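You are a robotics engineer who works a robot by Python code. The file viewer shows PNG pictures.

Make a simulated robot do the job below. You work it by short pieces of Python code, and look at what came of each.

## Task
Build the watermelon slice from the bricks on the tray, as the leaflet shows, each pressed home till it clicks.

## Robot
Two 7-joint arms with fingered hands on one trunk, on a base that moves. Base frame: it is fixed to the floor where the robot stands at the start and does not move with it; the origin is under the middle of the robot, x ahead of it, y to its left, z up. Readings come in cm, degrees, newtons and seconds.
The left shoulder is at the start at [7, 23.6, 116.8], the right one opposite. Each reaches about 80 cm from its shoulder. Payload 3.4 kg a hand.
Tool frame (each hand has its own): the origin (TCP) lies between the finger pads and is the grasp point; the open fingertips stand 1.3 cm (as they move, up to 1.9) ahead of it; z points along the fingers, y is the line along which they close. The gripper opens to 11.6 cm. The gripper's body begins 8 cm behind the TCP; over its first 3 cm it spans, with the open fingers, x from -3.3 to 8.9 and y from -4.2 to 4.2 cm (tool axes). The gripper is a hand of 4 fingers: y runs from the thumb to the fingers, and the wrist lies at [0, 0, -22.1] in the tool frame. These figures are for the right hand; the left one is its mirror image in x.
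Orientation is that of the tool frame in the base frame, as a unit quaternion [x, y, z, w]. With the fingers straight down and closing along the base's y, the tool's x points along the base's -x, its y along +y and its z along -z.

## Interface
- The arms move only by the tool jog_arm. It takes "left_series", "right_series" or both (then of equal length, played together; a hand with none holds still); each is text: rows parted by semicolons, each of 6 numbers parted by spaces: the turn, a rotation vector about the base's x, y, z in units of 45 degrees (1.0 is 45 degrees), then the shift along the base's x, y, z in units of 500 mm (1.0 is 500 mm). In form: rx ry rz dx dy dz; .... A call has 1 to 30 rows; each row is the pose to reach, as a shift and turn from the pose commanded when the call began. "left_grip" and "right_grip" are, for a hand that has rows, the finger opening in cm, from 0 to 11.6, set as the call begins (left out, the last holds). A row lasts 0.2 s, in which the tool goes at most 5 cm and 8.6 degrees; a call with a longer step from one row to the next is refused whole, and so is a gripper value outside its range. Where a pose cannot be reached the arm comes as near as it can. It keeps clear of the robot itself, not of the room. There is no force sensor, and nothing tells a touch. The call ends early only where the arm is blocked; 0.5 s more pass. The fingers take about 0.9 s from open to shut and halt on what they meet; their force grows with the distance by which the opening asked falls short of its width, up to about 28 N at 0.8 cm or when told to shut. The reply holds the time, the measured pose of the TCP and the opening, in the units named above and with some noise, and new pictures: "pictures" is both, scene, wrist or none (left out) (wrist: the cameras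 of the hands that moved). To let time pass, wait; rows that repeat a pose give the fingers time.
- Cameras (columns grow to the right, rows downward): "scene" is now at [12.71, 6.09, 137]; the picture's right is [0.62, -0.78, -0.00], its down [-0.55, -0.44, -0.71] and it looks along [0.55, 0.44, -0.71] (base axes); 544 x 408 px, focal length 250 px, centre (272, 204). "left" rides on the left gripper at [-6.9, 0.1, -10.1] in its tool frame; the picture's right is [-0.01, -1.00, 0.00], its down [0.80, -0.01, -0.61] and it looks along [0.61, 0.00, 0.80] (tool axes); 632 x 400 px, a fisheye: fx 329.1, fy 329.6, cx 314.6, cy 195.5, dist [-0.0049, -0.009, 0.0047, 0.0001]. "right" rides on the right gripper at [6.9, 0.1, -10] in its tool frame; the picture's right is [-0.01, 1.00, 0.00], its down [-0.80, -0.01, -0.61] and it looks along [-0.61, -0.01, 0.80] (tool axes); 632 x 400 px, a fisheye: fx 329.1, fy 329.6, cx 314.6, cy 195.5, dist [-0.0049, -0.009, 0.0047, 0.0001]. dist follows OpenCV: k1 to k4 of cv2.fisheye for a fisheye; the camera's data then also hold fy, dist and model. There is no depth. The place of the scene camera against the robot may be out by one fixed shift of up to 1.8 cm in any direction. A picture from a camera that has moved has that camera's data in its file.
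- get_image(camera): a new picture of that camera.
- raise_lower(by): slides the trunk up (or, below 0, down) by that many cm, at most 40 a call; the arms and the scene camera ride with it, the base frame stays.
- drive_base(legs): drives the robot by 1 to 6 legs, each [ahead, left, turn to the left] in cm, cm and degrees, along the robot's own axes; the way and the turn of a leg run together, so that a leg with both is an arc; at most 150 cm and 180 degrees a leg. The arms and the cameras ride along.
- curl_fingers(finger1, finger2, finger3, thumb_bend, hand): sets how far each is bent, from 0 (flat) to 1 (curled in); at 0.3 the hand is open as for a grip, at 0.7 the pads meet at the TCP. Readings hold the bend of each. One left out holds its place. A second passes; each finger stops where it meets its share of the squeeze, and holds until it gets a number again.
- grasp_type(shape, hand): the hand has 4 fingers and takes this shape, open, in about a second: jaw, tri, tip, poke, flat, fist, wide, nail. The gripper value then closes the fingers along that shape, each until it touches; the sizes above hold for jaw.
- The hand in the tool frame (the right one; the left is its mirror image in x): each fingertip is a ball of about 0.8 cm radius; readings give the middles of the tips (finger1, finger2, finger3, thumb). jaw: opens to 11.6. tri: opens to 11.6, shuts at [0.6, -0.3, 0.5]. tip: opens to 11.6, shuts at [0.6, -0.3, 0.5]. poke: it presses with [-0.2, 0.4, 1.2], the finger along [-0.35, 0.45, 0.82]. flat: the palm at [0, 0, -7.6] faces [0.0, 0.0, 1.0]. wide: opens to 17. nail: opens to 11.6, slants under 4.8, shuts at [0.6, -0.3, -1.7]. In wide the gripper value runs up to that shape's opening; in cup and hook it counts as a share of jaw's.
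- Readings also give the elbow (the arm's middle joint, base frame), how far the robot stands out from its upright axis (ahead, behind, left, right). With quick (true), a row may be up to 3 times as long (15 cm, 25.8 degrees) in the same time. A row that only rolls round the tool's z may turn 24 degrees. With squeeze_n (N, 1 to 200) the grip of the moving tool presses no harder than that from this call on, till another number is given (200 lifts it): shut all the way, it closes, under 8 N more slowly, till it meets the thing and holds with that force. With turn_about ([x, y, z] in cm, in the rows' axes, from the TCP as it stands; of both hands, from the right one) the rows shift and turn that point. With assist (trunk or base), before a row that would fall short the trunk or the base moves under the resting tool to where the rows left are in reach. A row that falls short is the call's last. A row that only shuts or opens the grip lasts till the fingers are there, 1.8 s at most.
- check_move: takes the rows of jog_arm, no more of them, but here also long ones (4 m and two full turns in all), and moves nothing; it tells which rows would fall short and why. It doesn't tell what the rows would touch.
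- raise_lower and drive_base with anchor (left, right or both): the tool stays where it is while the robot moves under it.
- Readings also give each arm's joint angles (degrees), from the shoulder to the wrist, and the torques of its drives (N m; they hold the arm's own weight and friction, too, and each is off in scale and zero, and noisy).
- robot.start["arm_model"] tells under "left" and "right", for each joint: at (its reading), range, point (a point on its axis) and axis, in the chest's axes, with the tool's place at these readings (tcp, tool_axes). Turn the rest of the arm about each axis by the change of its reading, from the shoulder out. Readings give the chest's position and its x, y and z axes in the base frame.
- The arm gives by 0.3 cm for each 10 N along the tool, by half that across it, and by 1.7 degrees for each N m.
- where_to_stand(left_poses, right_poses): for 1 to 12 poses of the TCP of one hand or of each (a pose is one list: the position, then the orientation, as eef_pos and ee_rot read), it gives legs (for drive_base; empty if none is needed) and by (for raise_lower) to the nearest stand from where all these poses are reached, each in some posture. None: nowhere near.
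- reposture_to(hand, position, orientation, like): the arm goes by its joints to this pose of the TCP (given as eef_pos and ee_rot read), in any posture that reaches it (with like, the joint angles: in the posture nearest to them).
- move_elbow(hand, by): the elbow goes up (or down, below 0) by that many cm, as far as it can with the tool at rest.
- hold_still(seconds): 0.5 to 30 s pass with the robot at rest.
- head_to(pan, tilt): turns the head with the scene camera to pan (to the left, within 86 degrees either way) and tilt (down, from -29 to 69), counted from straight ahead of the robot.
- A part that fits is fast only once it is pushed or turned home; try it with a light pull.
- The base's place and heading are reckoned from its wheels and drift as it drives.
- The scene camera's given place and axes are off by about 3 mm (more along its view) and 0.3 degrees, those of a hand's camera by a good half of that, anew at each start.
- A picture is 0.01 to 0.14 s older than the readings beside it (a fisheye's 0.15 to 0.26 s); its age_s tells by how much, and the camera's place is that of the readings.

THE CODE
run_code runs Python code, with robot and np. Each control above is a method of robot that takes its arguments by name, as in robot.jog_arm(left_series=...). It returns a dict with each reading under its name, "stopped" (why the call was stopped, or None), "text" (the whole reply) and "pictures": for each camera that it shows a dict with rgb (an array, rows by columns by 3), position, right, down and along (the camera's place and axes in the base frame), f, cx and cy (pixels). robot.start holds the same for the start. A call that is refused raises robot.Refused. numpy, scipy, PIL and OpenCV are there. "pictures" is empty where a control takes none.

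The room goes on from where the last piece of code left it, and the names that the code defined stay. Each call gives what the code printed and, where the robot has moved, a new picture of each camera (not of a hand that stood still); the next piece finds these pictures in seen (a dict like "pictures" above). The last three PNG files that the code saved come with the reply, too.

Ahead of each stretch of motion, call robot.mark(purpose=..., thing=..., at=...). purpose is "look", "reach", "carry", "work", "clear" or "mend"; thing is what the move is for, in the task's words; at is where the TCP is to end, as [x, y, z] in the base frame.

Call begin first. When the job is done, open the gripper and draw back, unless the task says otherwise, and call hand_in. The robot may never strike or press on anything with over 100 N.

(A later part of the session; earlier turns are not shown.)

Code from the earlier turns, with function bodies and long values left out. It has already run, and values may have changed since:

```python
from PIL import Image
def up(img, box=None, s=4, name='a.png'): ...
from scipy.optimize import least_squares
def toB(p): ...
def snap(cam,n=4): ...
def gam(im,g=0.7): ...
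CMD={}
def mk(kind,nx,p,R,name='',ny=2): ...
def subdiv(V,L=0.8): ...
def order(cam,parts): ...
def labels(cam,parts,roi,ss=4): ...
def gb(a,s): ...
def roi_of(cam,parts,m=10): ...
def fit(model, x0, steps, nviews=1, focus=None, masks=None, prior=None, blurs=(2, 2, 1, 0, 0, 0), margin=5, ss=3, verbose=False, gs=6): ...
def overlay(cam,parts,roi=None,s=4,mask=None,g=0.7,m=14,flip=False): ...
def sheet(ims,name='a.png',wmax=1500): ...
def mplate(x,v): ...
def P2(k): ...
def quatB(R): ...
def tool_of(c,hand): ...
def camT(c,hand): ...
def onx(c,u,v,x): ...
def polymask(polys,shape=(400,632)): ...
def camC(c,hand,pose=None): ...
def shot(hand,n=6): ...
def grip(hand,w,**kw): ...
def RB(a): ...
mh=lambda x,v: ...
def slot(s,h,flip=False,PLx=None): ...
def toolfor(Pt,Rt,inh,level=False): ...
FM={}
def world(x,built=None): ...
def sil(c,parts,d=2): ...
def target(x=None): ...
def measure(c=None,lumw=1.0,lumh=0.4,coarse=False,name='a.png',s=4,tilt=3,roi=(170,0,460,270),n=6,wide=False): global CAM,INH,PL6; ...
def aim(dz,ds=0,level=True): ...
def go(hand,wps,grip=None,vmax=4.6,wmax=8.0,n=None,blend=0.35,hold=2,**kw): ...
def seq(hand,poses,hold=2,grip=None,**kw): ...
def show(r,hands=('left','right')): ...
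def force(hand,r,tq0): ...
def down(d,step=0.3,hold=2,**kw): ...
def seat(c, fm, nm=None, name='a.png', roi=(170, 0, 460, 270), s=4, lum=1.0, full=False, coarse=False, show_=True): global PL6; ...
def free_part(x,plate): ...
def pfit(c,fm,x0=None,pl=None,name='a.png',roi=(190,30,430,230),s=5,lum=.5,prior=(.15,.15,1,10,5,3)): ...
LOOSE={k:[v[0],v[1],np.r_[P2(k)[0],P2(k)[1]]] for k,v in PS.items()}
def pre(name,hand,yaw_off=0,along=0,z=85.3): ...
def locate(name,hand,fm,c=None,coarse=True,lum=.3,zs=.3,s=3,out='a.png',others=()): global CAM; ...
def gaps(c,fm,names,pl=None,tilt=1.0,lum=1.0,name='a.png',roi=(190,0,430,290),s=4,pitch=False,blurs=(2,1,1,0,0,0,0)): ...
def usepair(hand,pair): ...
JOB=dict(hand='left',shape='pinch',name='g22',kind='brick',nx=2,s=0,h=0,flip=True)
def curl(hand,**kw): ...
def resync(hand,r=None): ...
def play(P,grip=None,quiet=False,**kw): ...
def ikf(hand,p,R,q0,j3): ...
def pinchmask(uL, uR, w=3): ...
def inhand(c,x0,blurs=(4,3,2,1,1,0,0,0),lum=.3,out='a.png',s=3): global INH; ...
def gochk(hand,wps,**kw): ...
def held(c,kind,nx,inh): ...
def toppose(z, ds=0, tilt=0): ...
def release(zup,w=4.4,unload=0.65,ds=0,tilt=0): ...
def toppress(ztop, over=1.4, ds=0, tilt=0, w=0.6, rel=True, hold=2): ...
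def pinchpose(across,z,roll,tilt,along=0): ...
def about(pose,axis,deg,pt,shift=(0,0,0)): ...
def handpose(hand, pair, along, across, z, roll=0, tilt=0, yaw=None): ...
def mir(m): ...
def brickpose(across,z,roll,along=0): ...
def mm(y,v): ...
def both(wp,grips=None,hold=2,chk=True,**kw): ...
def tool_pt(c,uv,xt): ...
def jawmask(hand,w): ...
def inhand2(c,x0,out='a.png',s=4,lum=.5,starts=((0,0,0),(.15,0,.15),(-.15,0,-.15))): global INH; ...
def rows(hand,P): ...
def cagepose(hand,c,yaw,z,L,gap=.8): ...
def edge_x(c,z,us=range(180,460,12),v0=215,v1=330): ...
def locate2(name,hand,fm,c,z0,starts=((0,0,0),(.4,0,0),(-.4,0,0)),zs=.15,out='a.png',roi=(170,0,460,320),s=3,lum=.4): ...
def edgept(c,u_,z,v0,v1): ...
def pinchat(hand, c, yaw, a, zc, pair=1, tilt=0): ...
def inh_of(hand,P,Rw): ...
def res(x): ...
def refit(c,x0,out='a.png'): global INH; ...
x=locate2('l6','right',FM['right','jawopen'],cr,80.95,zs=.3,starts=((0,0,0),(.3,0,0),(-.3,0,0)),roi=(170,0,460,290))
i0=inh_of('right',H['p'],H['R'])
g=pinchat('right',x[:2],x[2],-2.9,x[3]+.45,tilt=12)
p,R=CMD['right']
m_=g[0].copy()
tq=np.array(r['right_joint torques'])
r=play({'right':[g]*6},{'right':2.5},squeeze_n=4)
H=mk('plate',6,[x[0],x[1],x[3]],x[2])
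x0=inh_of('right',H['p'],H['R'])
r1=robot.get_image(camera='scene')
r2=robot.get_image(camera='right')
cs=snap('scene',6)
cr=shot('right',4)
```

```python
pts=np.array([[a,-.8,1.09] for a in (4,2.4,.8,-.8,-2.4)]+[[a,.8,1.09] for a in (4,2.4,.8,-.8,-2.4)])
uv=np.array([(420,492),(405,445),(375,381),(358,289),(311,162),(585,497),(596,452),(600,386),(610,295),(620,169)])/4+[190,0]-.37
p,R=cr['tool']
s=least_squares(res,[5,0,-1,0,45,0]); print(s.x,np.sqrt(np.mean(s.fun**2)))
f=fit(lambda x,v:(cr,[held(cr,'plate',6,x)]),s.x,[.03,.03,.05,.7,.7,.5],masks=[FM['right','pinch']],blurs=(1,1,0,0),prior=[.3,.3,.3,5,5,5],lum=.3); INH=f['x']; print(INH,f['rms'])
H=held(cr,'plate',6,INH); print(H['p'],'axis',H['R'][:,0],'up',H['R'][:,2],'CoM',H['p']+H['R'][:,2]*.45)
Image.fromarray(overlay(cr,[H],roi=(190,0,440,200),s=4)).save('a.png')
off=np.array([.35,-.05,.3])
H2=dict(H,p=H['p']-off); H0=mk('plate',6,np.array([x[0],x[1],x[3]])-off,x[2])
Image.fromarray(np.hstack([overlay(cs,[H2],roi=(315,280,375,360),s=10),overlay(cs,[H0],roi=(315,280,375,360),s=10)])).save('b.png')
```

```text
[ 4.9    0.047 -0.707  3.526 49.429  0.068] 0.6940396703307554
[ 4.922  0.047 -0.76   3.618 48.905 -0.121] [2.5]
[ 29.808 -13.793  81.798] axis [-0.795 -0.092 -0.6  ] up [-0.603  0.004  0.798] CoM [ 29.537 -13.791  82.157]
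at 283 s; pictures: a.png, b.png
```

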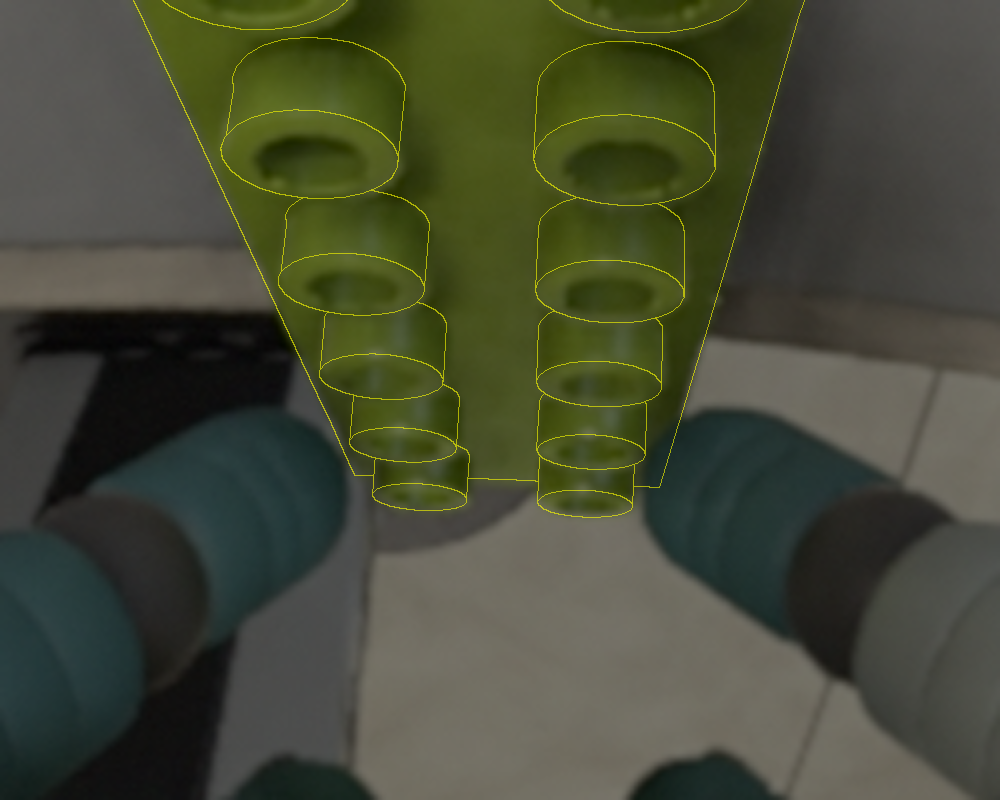

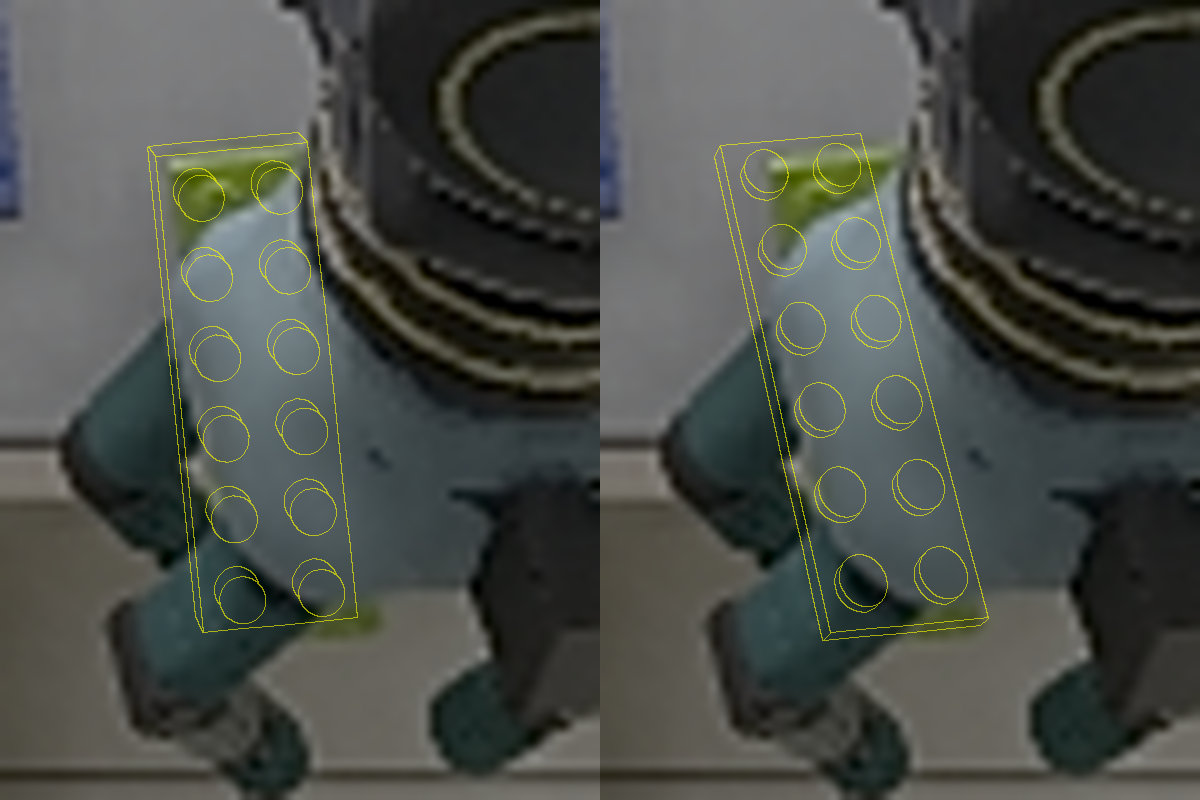

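```python
r=robot.hold_still(seconds=0.5); print(r['right_fingertips'],r['right_gripper_width'])
cr=shot('right',4); up(gam(cr['rgb']),(190,0,440,200),4,'b.png')
```

```text
[[1.86, 2.01, 0.53], [-1.87, 2.05, 0.4], [-1.91, -1.99, 0.54], [1.93, -2.1, 0.49]] 2.41
at 284 s; pictures: scene, b.png
```

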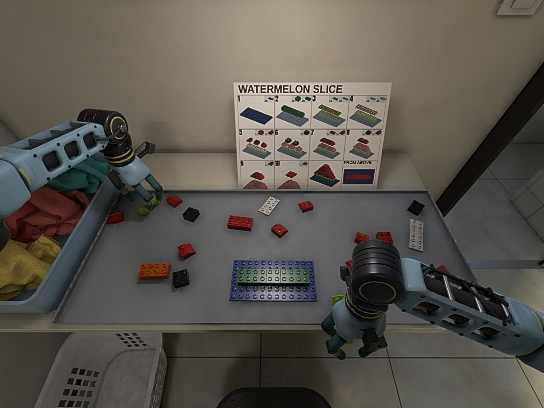

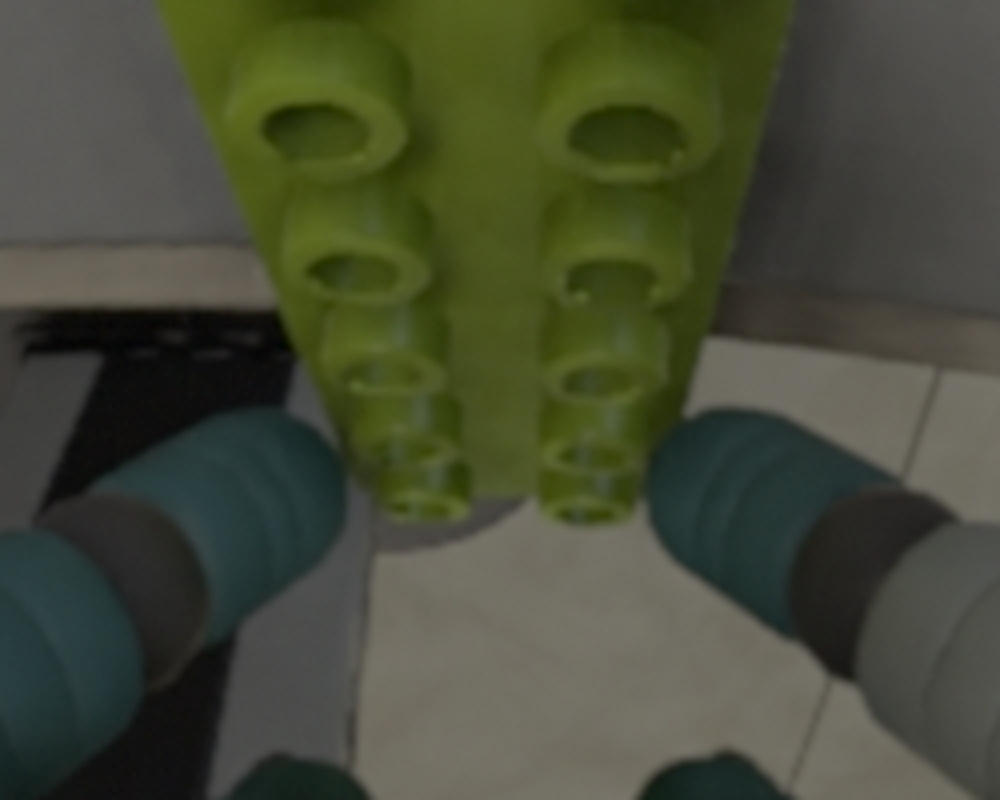

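```python
def tiltfit(c,x0,out='a.png',blurs=(3,2,1,1,0,0)):
    global INH
    best=None
    for d in (0,-3,-7):
        f=fit(lambda x,v:(c,[held(c,'plate',6,x)]),np.array(x0)+[0,0,0,0,d,0],[.03,.03,.05,.7,.7,.5],masks=[FM['right','pinch']],blurs=blurs,prior=[.5,.5,.5,5,10,5],lum=.3)
        if best is None or f['rms'][0]<best['rms'][0]: best=f
    INH=best['x']; H=held(c,'plate',6,INH); ax=H['R'][:,0]
    s=(H['p'][2]-81.08)/-ax[2] if abs(ax[2])>.05 else np.nan
    print(INH,best['rms'],'\n pitch %.1f'%np.degrees(np.arcsin(-ax[2])),'CoM',H['p']+H['R'][:,2]*.45,'middle inside the pivot by %.2f'%s,'pivot x %.2f'%(H['p'][0]+ax[0]*s))
    for sy in (-1,1):
        b=np.array([2.2,.07+2.05*sy,.4]); print('  ball in plate frame',RB(INH[3:]).T@(b-INH[:3]))
    Image.fromarray(overlay(c,[H],roi=(190,0,440,200),s=4)).save(out)
tiltfit(cr,INH)
```

```text
[ 4.959  0.059 -0.715  3.491 46.499 -0.066] [2.5] 
 pitch 34.5 CoM [ 29.58  -13.8    82.117] middle inside the pivot by 1.18 pivot x 28.87
  ball in plate frame [ 2.662 -2.028  1.346]
  ball in plate frame [2.754 2.065 1.121]
at 284 s; pictures: a.png
```

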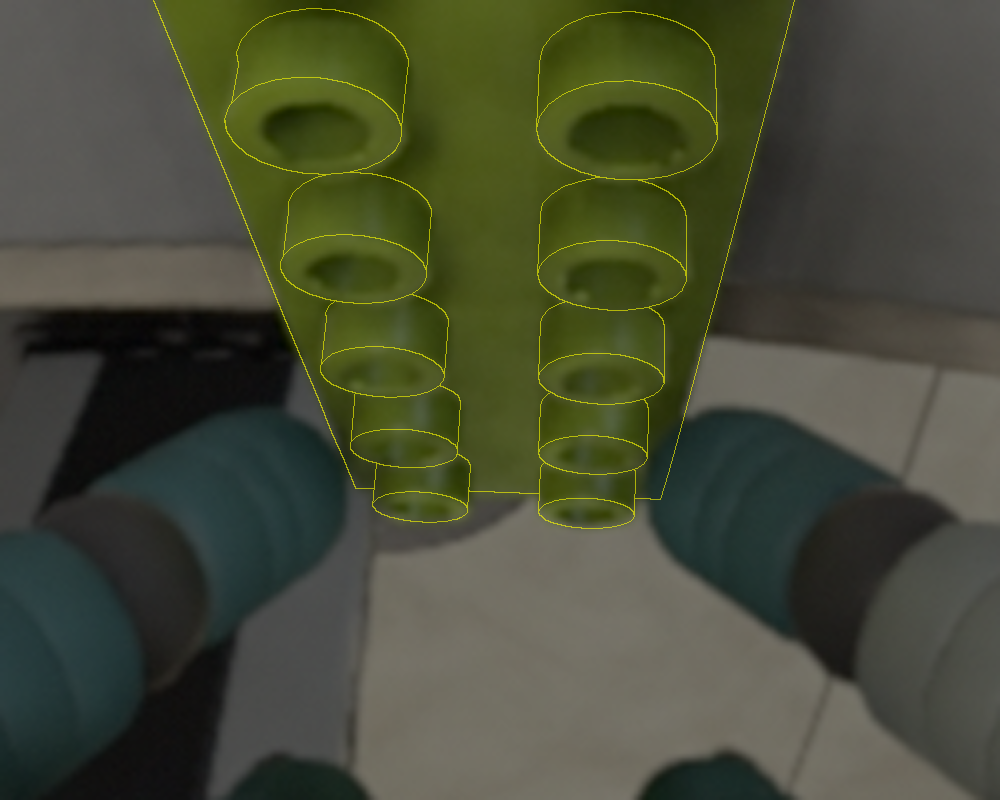

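```python
p,R=CMD['right']
robot.mark(purpose='mend',thing='lime 2x6 plate',at=toB(p+[.5,0,1.2]).tolist())
r=seq('right',[(p+np.array([.5,.04,1.2])*k,R) for k in (.1,.25,.42,.6,.8,1)],hold=2); print(r['right_fingertips'])
cr=shot('right',4); H=mk('plate',6,[29.95,-13.8,81.08],5.5); tiltfit(cr,inh_of('right',H['p'],H['R'])+[0,0,0,0,4,0])
```

```text
right t 285.3 cmd [ 25.35  -14.135  83.278] yaw -175.0 dev [0.046 0.096 0.012] [0.1 0.3 0.3] w 2.41 
   q [29.2, 45.9, -57.6, 134.9, 62.0, -108.1, 159.9] tq [6.3, 1.18, 3.69, 3.5, 0.07, 0.1, 0.02]
[[1.86, 2.01, 0.53], [-1.87, 2.05, 0.4], [-1.91, -1.99, 0.54], [1.93, -2.1, 0.49]]
[ 4.956  0.156  1.153  0.445 12.43   0.102] [3.0] 
 pitch 0.4 CoM [ 29.951 -13.89   81.57 ] middle inside the pivot by nan pivot x nan
  ball in plate frame [ 2.524 -2.132  1.344]
  ball in plate frame [2.535 1.968 1.314]
at 285 s; pictures: scene, right, a.png
```

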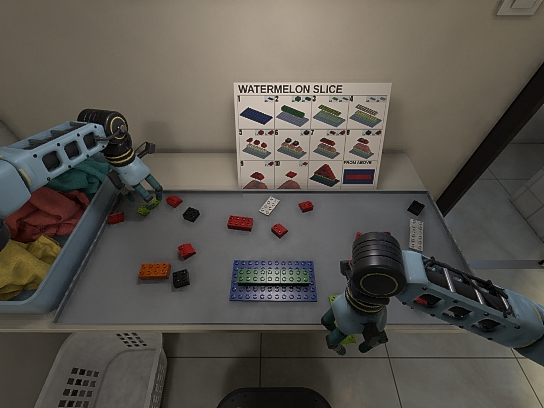

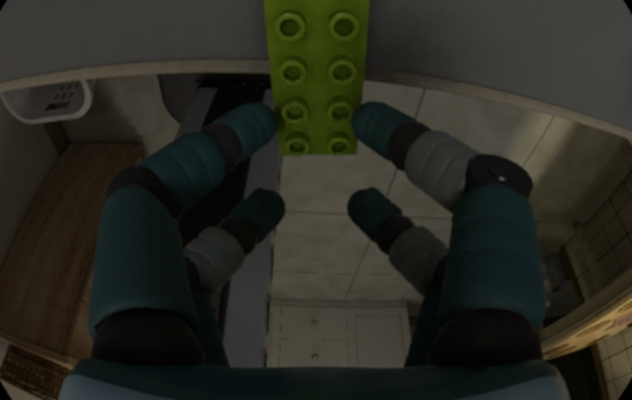

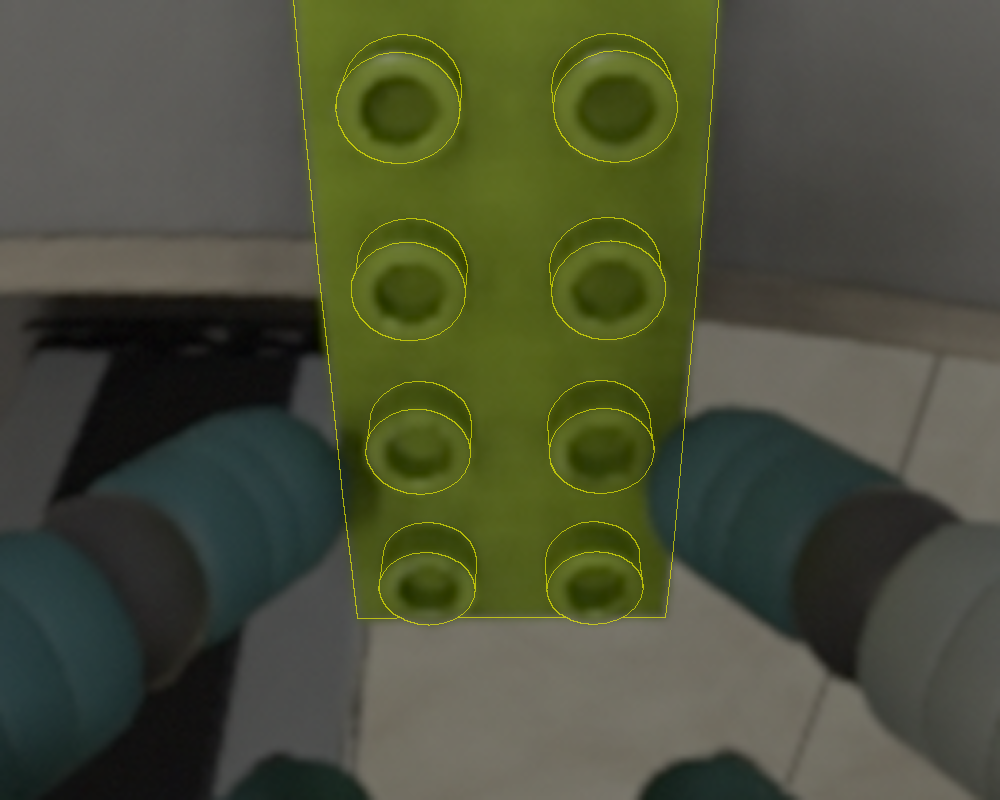

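```python
H=held(cr,'plate',6,INH); LOOSE['l6'][2]=np.array([H['p'][0],H['p'][1],np.degrees(np.arctan2(-H['R'][1,0],-H['R'][0,0]))]); x=np.r_[LOOSE['l6'][2],H['p'][2]]; print(x)
g=pinchat('right',x[:2],x[2],-2.9,81.3,tilt=12); p,R=CMD['right']
robot.mark(purpose='reach',thing='lime 2x6 plate',at=toB(g[0]).tolist())
r=play({'right':[(p+[0,0,.2],R),(p+[0,0,.1],R),((p+g[0])/2,g[1]),g,g,g]},{'right':3.7},squeeze_n=2); print(r['right_fingertips'])
def look(x0=None):
    global cr
    cr=shot('right',4); tiltfit(cr,INH if x0 is None else x0,blurs=(3,2,1,0,0))
look(inh_of('right',H['p'],H['R']))
r=play({'right':[g]*3},{'right':3.0}); print(r['right_fingertips']); look()
```

```text
[ 29.954 -13.893   5.106  81.12 ]
right t 286.6 cmd [ 24.884 -14.275  81.846] yaw -174.9 dev [ 0.077  0.179 -0.176] [0.1 0.3 0.1] w 3.6 
   q [27.4, 46.8, -58.9, 134.4, 59.5, -106.0, 158.9] tq [5.26, 1.91, 3.28, 3.58, 0.04, 0.18, -0.04]
[[1.89, 2.6, 0.52], [-1.85, 2.61, 0.51], [-1.9, -2.56, 0.46], [1.94, -2.71, 0.57]]
[ 5.097  0.005 -0.231  0.175 12.563  0.134] [2.6] 
 pitch 0.6 CoM [ 29.893 -13.832  81.462] middle inside the pivot by nan pivot x nan
  ball in plate frame [ 2.959 -1.993  0.02 ]
  ball in plate frame [2.97  2.107 0.009]
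right t 287.8 cmd [ 24.884 -14.275  81.846] yaw -174.9 dev [ 0.077  0.179 -0.166] [0.1 0.3 0.1] w 2.98 
   q [27.4, 46.8, -58.9, 134.4, 59.5, -106.0, 158.9] tq [5.95, 1.52, 3.26, 3.44, 0.14, 0.15, 0.03]
[[1.92, 2.22, 0.48], [-1.97, 2.16, 0.4], [-1.85, -2.1, 0.38], [1.85, -2.34, 0.32]]
[ 5.092  0.018 -0.414  0.374 17.367 -0.629] [2.7] 
 pitch 5.4 CoM [ 29.89  -13.843  81.641] middle inside the pivot by 1.20 pivot x 28.74
  ball in plate frame [ 3.022 -1.968  0.102]
  ball in plate frame [2.982 2.132 0.069]
at 288 s; pictures: scene, right, a.png
```

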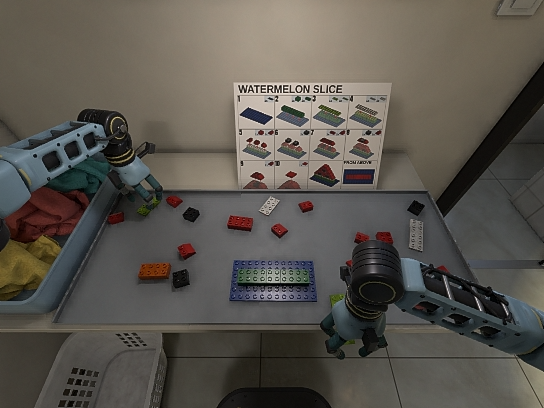

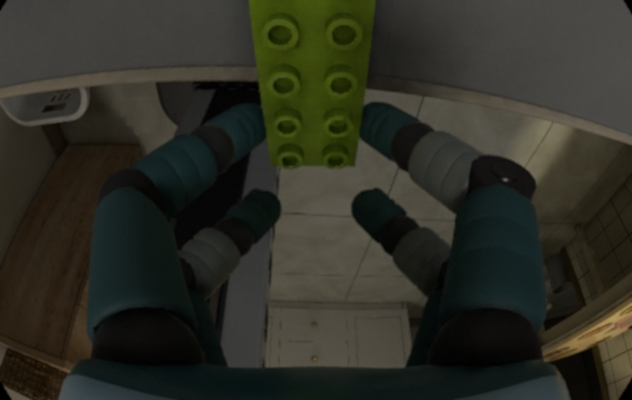

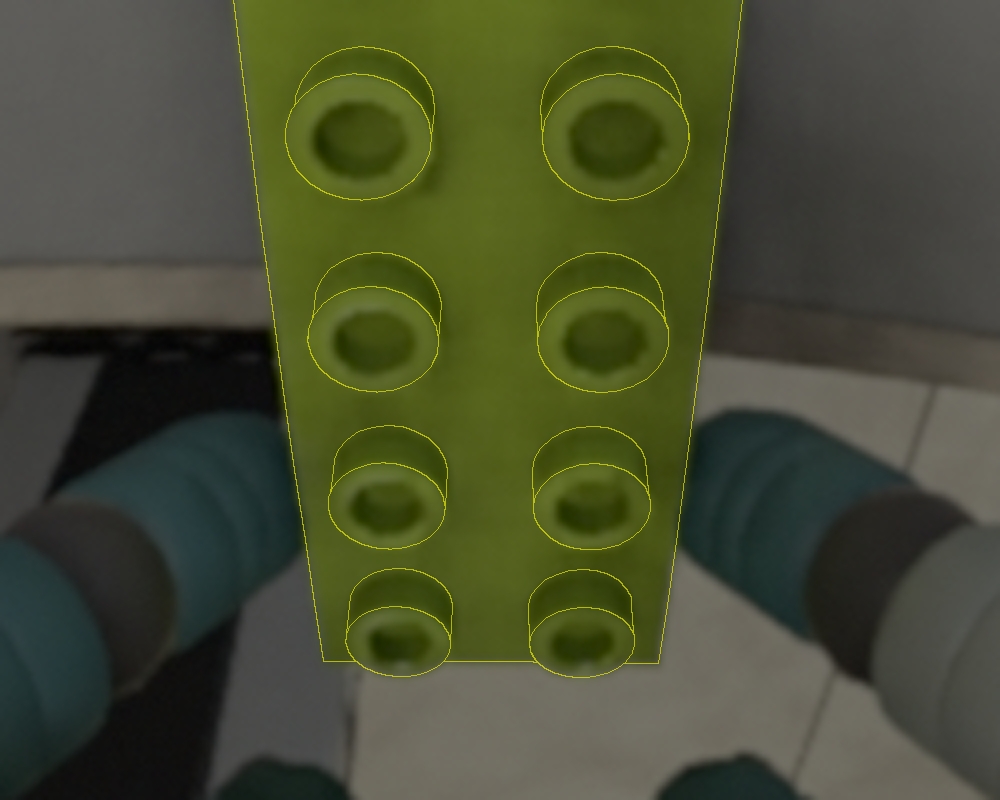

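```python
p,R=CMD['right']
robot.mark(purpose='carry',thing='lime 2x6 plate',at=toB(p+[0,0,.5]).tolist())
r=seq('right',[(p+[0,0,.25],R),(p+[0,0,.5],R)],hold=2); print(r['right_fingertips']); look(INH+[0,0,.3,0,-3,0])
```

```text
right t 288.8 cmd [ 24.884 -14.275  82.346] yaw -174.9 dev [ 0.026  0.184 -0.156] [0.1 0.3 0.1] w 3.07 
   q [27.7, 46.8, -58.4, 135.0, 60.2, -106.6, 159.3] tq [6.31, 0.86, 3.72, 3.16, 0.07, 0.1, -0.04]
[[1.92, 2.27, 0.37], [-1.92, 2.27, 0.41], [-1.93, -2.3, 0.36], [1.85, -2.34, 0.32]]
[ 5.159  0.011 -0.197  1.755 28.829 -0.885] [2.9] 
 pitch 16.8 CoM [ 29.821 -13.831  81.897] middle inside the pivot by 1.33 pivot x 28.68
  ball in plate frame [ 2.895 -1.939  0.969]
  ball in plate frame [2.865 2.158 0.833]
at 289 s; pictures: scene, right, a.png
```

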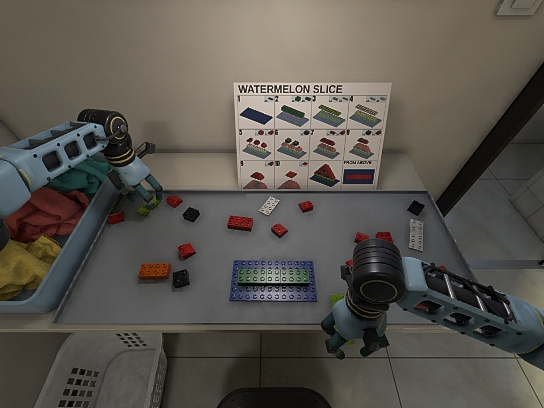

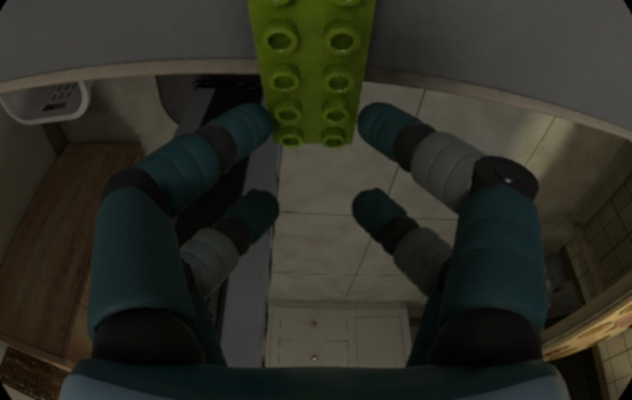

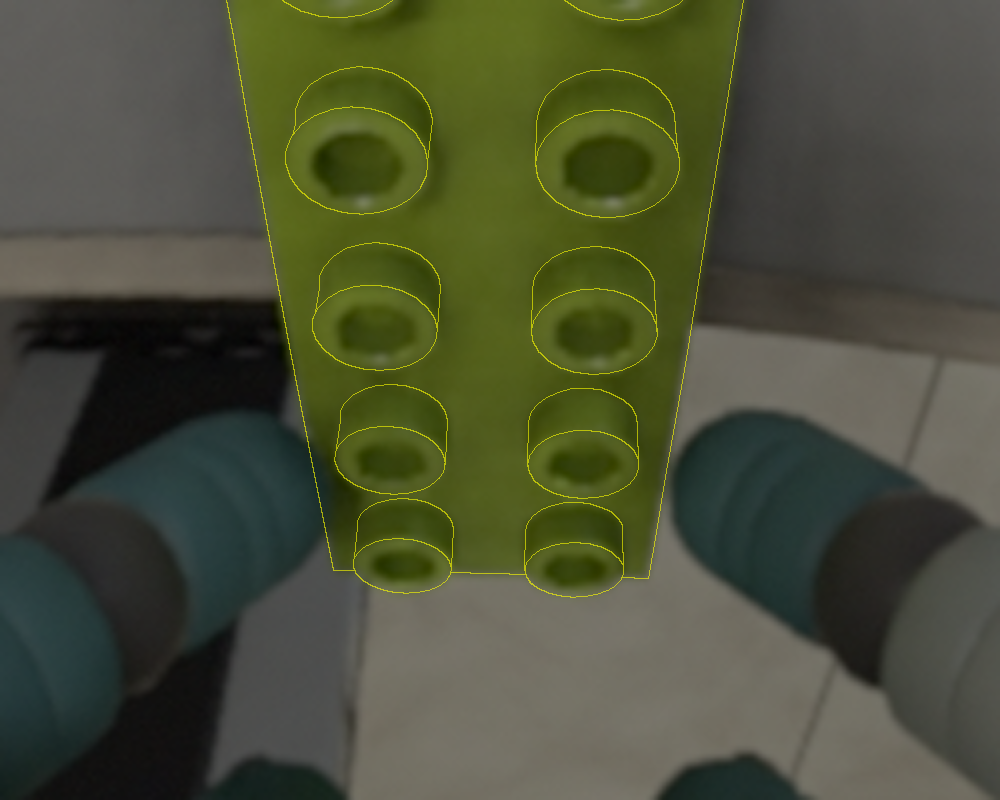

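```python
p,R=CMD['right']
robot.mark(purpose='mend',thing='lime 2x6 plate',at=toB(p-[0,0,.35]).tolist())
r=play({'right':[(p+[.1,0,.3],R),(p+[.2,0,.65],R)]},quiet=True)
g=pinchat('right',[29.9,-13.83],5.0,-3.0,81.42,tilt=12)
r=play({'right':[CMD['right'],((p+g[0])/2,g[1]),g,g,g]},{'right':3.7},squeeze_n=6); print(r['right_fingertips'])
H=mk('plate',6,[29.9,-13.83,81.02],5.); look(inh_of('right',H['p'],H['R']))
```

```text
right t 291.0 cmd [ 24.729 -14.212  81.966] yaw -175.0 dev [-0.104  0.008 -0.176] [0.1 0.3 0.2] w 3.81 
   q [27.2, 46.9, -58.8, 134.9, 59.5, -106.2, 159.2] tq [5.2, 2.06, 2.26, 3.43, 0.14, 0.23, -0.01]
[[1.84, 2.69, 0.35], [-1.97, 2.68, 0.36], [-1.94, -2.71, 0.41], [1.88, -2.59, 0.43]]
[ 5.346  0.057 -0.227 -0.017 12.7   -0.613] [2.6] 
 pitch 0.7 CoM [ 29.985 -13.809  81.527] middle inside the pivot by nan pivot x nan
  ball in plate frame [ 3.229 -2.003  0.082]
  ball in plate frame [3.185 2.097 0.078]
at 291 s; pictures: scene, right, a.png
```

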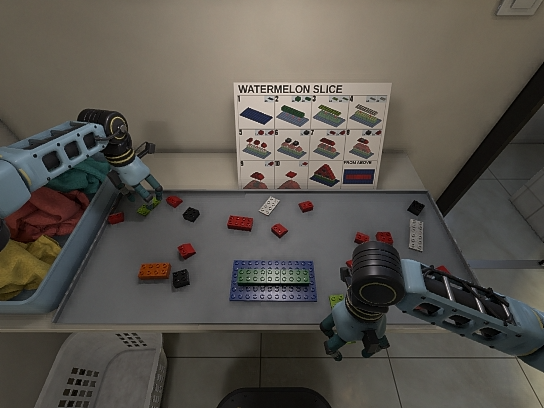

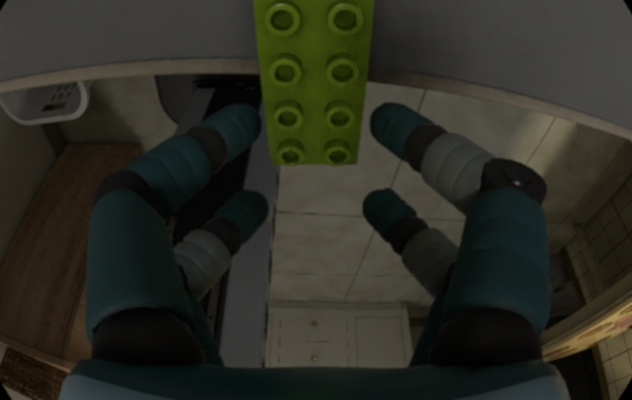

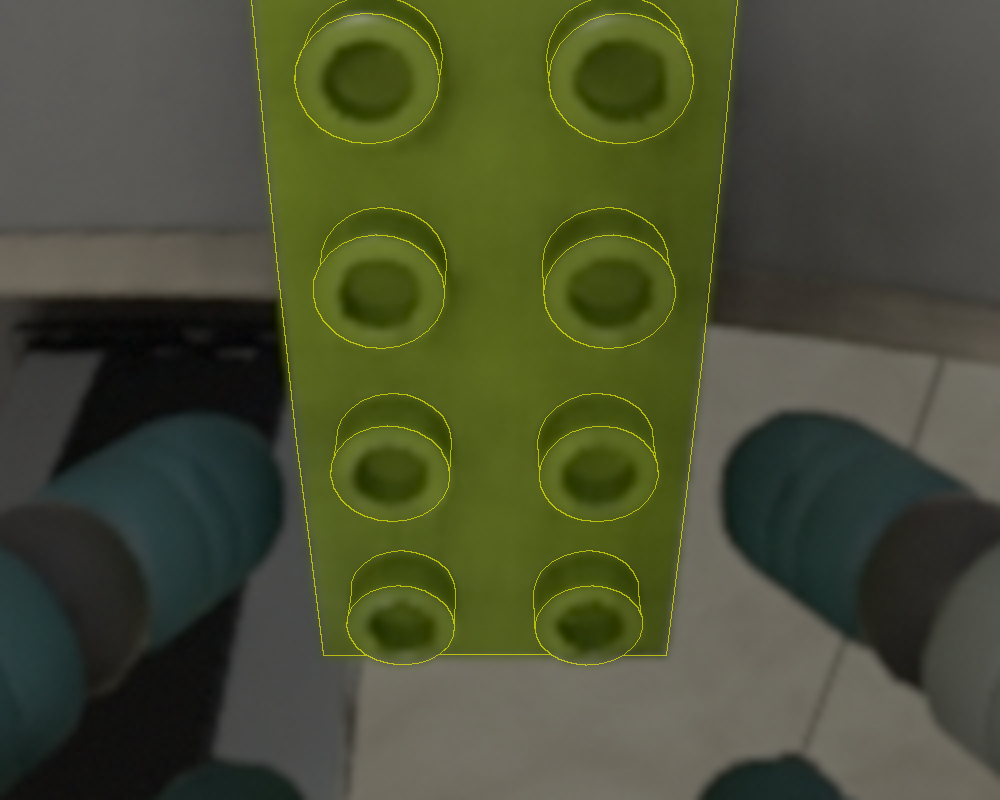

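```python
robot.mark(purpose='reach',thing='lime 2x6 plate',at=toB(CMD['right'][0]).tolist())
r=play({'right':[g]*2},{'right':1.6},squeeze_n=6); print(r['right_fingertips']); look(INH+[0,0,0,0,3,0])
```

```text
right t 292.3 cmd [ 24.729 -14.212  81.966] yaw -175.0 dev [-0.241 -0.065  0.024] [0.1 0.3 0.2] w 1.66 
   q [27.1, 46.9, -58.8, 135.0, 59.5, -106.2, 159.3] tq [5.96, 1.69, 3.77, 3.07, -0.32, 0.43, -0.09]
[[1.92, 1.48, 0.37], [-1.84, 1.52, 0.34], [-1.94, -1.55, 0.49], [1.85, -1.51, 0.42]]
[ 5.719  0.064 -1.518  5.497 35.854  2.609] [3.2] 
 pitch 23.7 CoM [ 30.437 -13.742  82.672] middle inside the pivot by 2.94 pivot x 27.96
  ball in plate frame [ 3.82  -2.278  0.673]
  ball in plate frame [4.114 1.799 0.362]
at 292 s; pictures: scene, right, a.png
```

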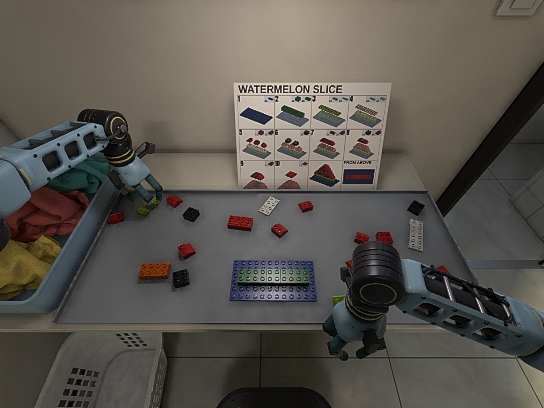

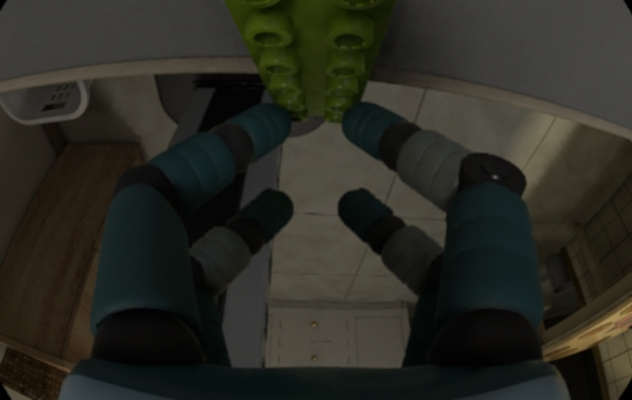

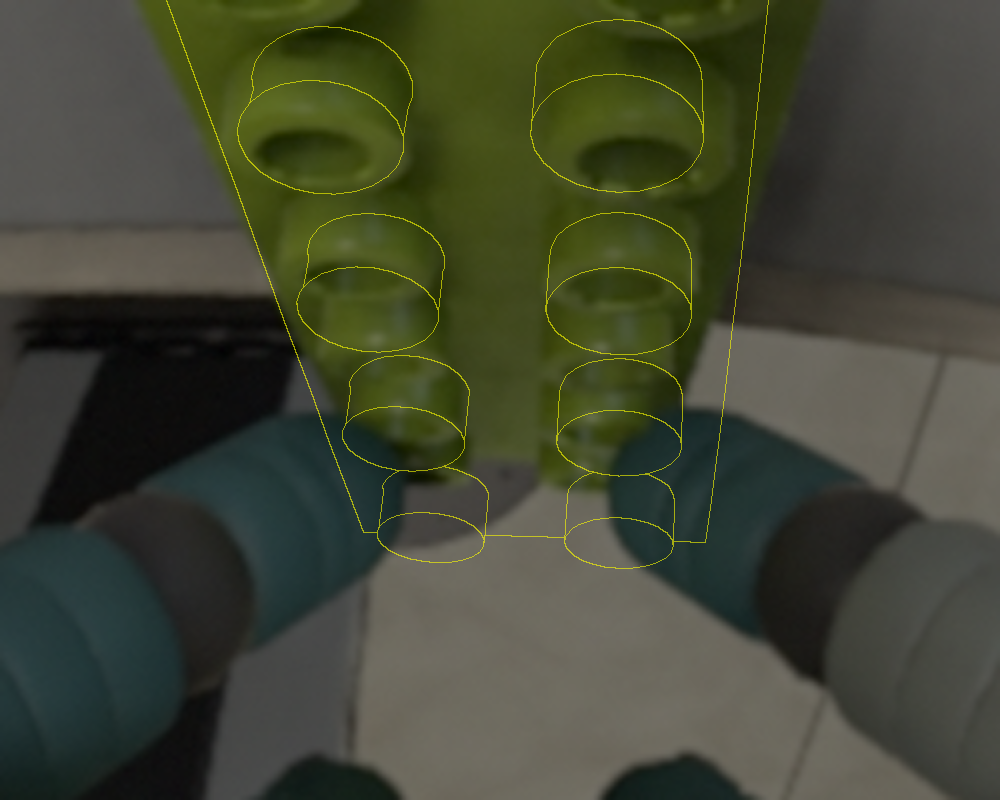

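```python
tiltfit(cr,[5.0,.05,-.7,3,50,0]); p,R=CMD['right']
robot.mark(purpose='mend',thing='lime 2x6 plate',at=toB(p+[.7,0,1.9]).tolist())
r=seq('right',[(p+np.array([.7,.06,1.9])*k,R) for k in (.08,.2,.35,.5,.65,.82,1)],hold=2); print(r['right_fingertips'])
H=mk('plate',6,[29.95,-13.8,81.08],5.); look(inh_of('right',H['p'],H['R']))
```

```text
[ 5.098  0.077 -0.953  3.478 51.268 -0.599] [2.9] 
 pitch 39.3 CoM [ 29.615 -13.836  82.186] middle inside the pivot by 1.20 pivot x 28.98
  ball in plate frame [ 2.835 -2.019  1.531]
  ball in plate frame [2.902 2.074 1.296]
right t 294.4 cmd [ 25.429 -14.152  83.866] yaw -175.0 dev [-0.08   0.095 -0.036] [0.1 0.3 0.2] w 1.44 
   q [29.3, 45.8, -56.6, 135.5, 62.8, -109.1, 160.3] tq [5.5, 1.91, 3.83, 3.59, 0.14, 0.19, 0.01]
[[1.87, 1.57, 0.49], [-1.93, 1.55, 0.48], [-1.9, -1.62, 0.39], [1.9, -1.55, 0.54]]
[ 5.093  0.142  1.781  0.486 12.406 -0.449] [3.8] 
 pitch 0.4 CoM [ 30.032 -13.888  81.515] middle inside the pivot by nan pivot x nan
  ball in plate frame [ 2.543 -2.087  1.99 ]
  ball in plate frame [2.515 2.013 1.952]
at 294 s; pictures: scene, right, a.png
```

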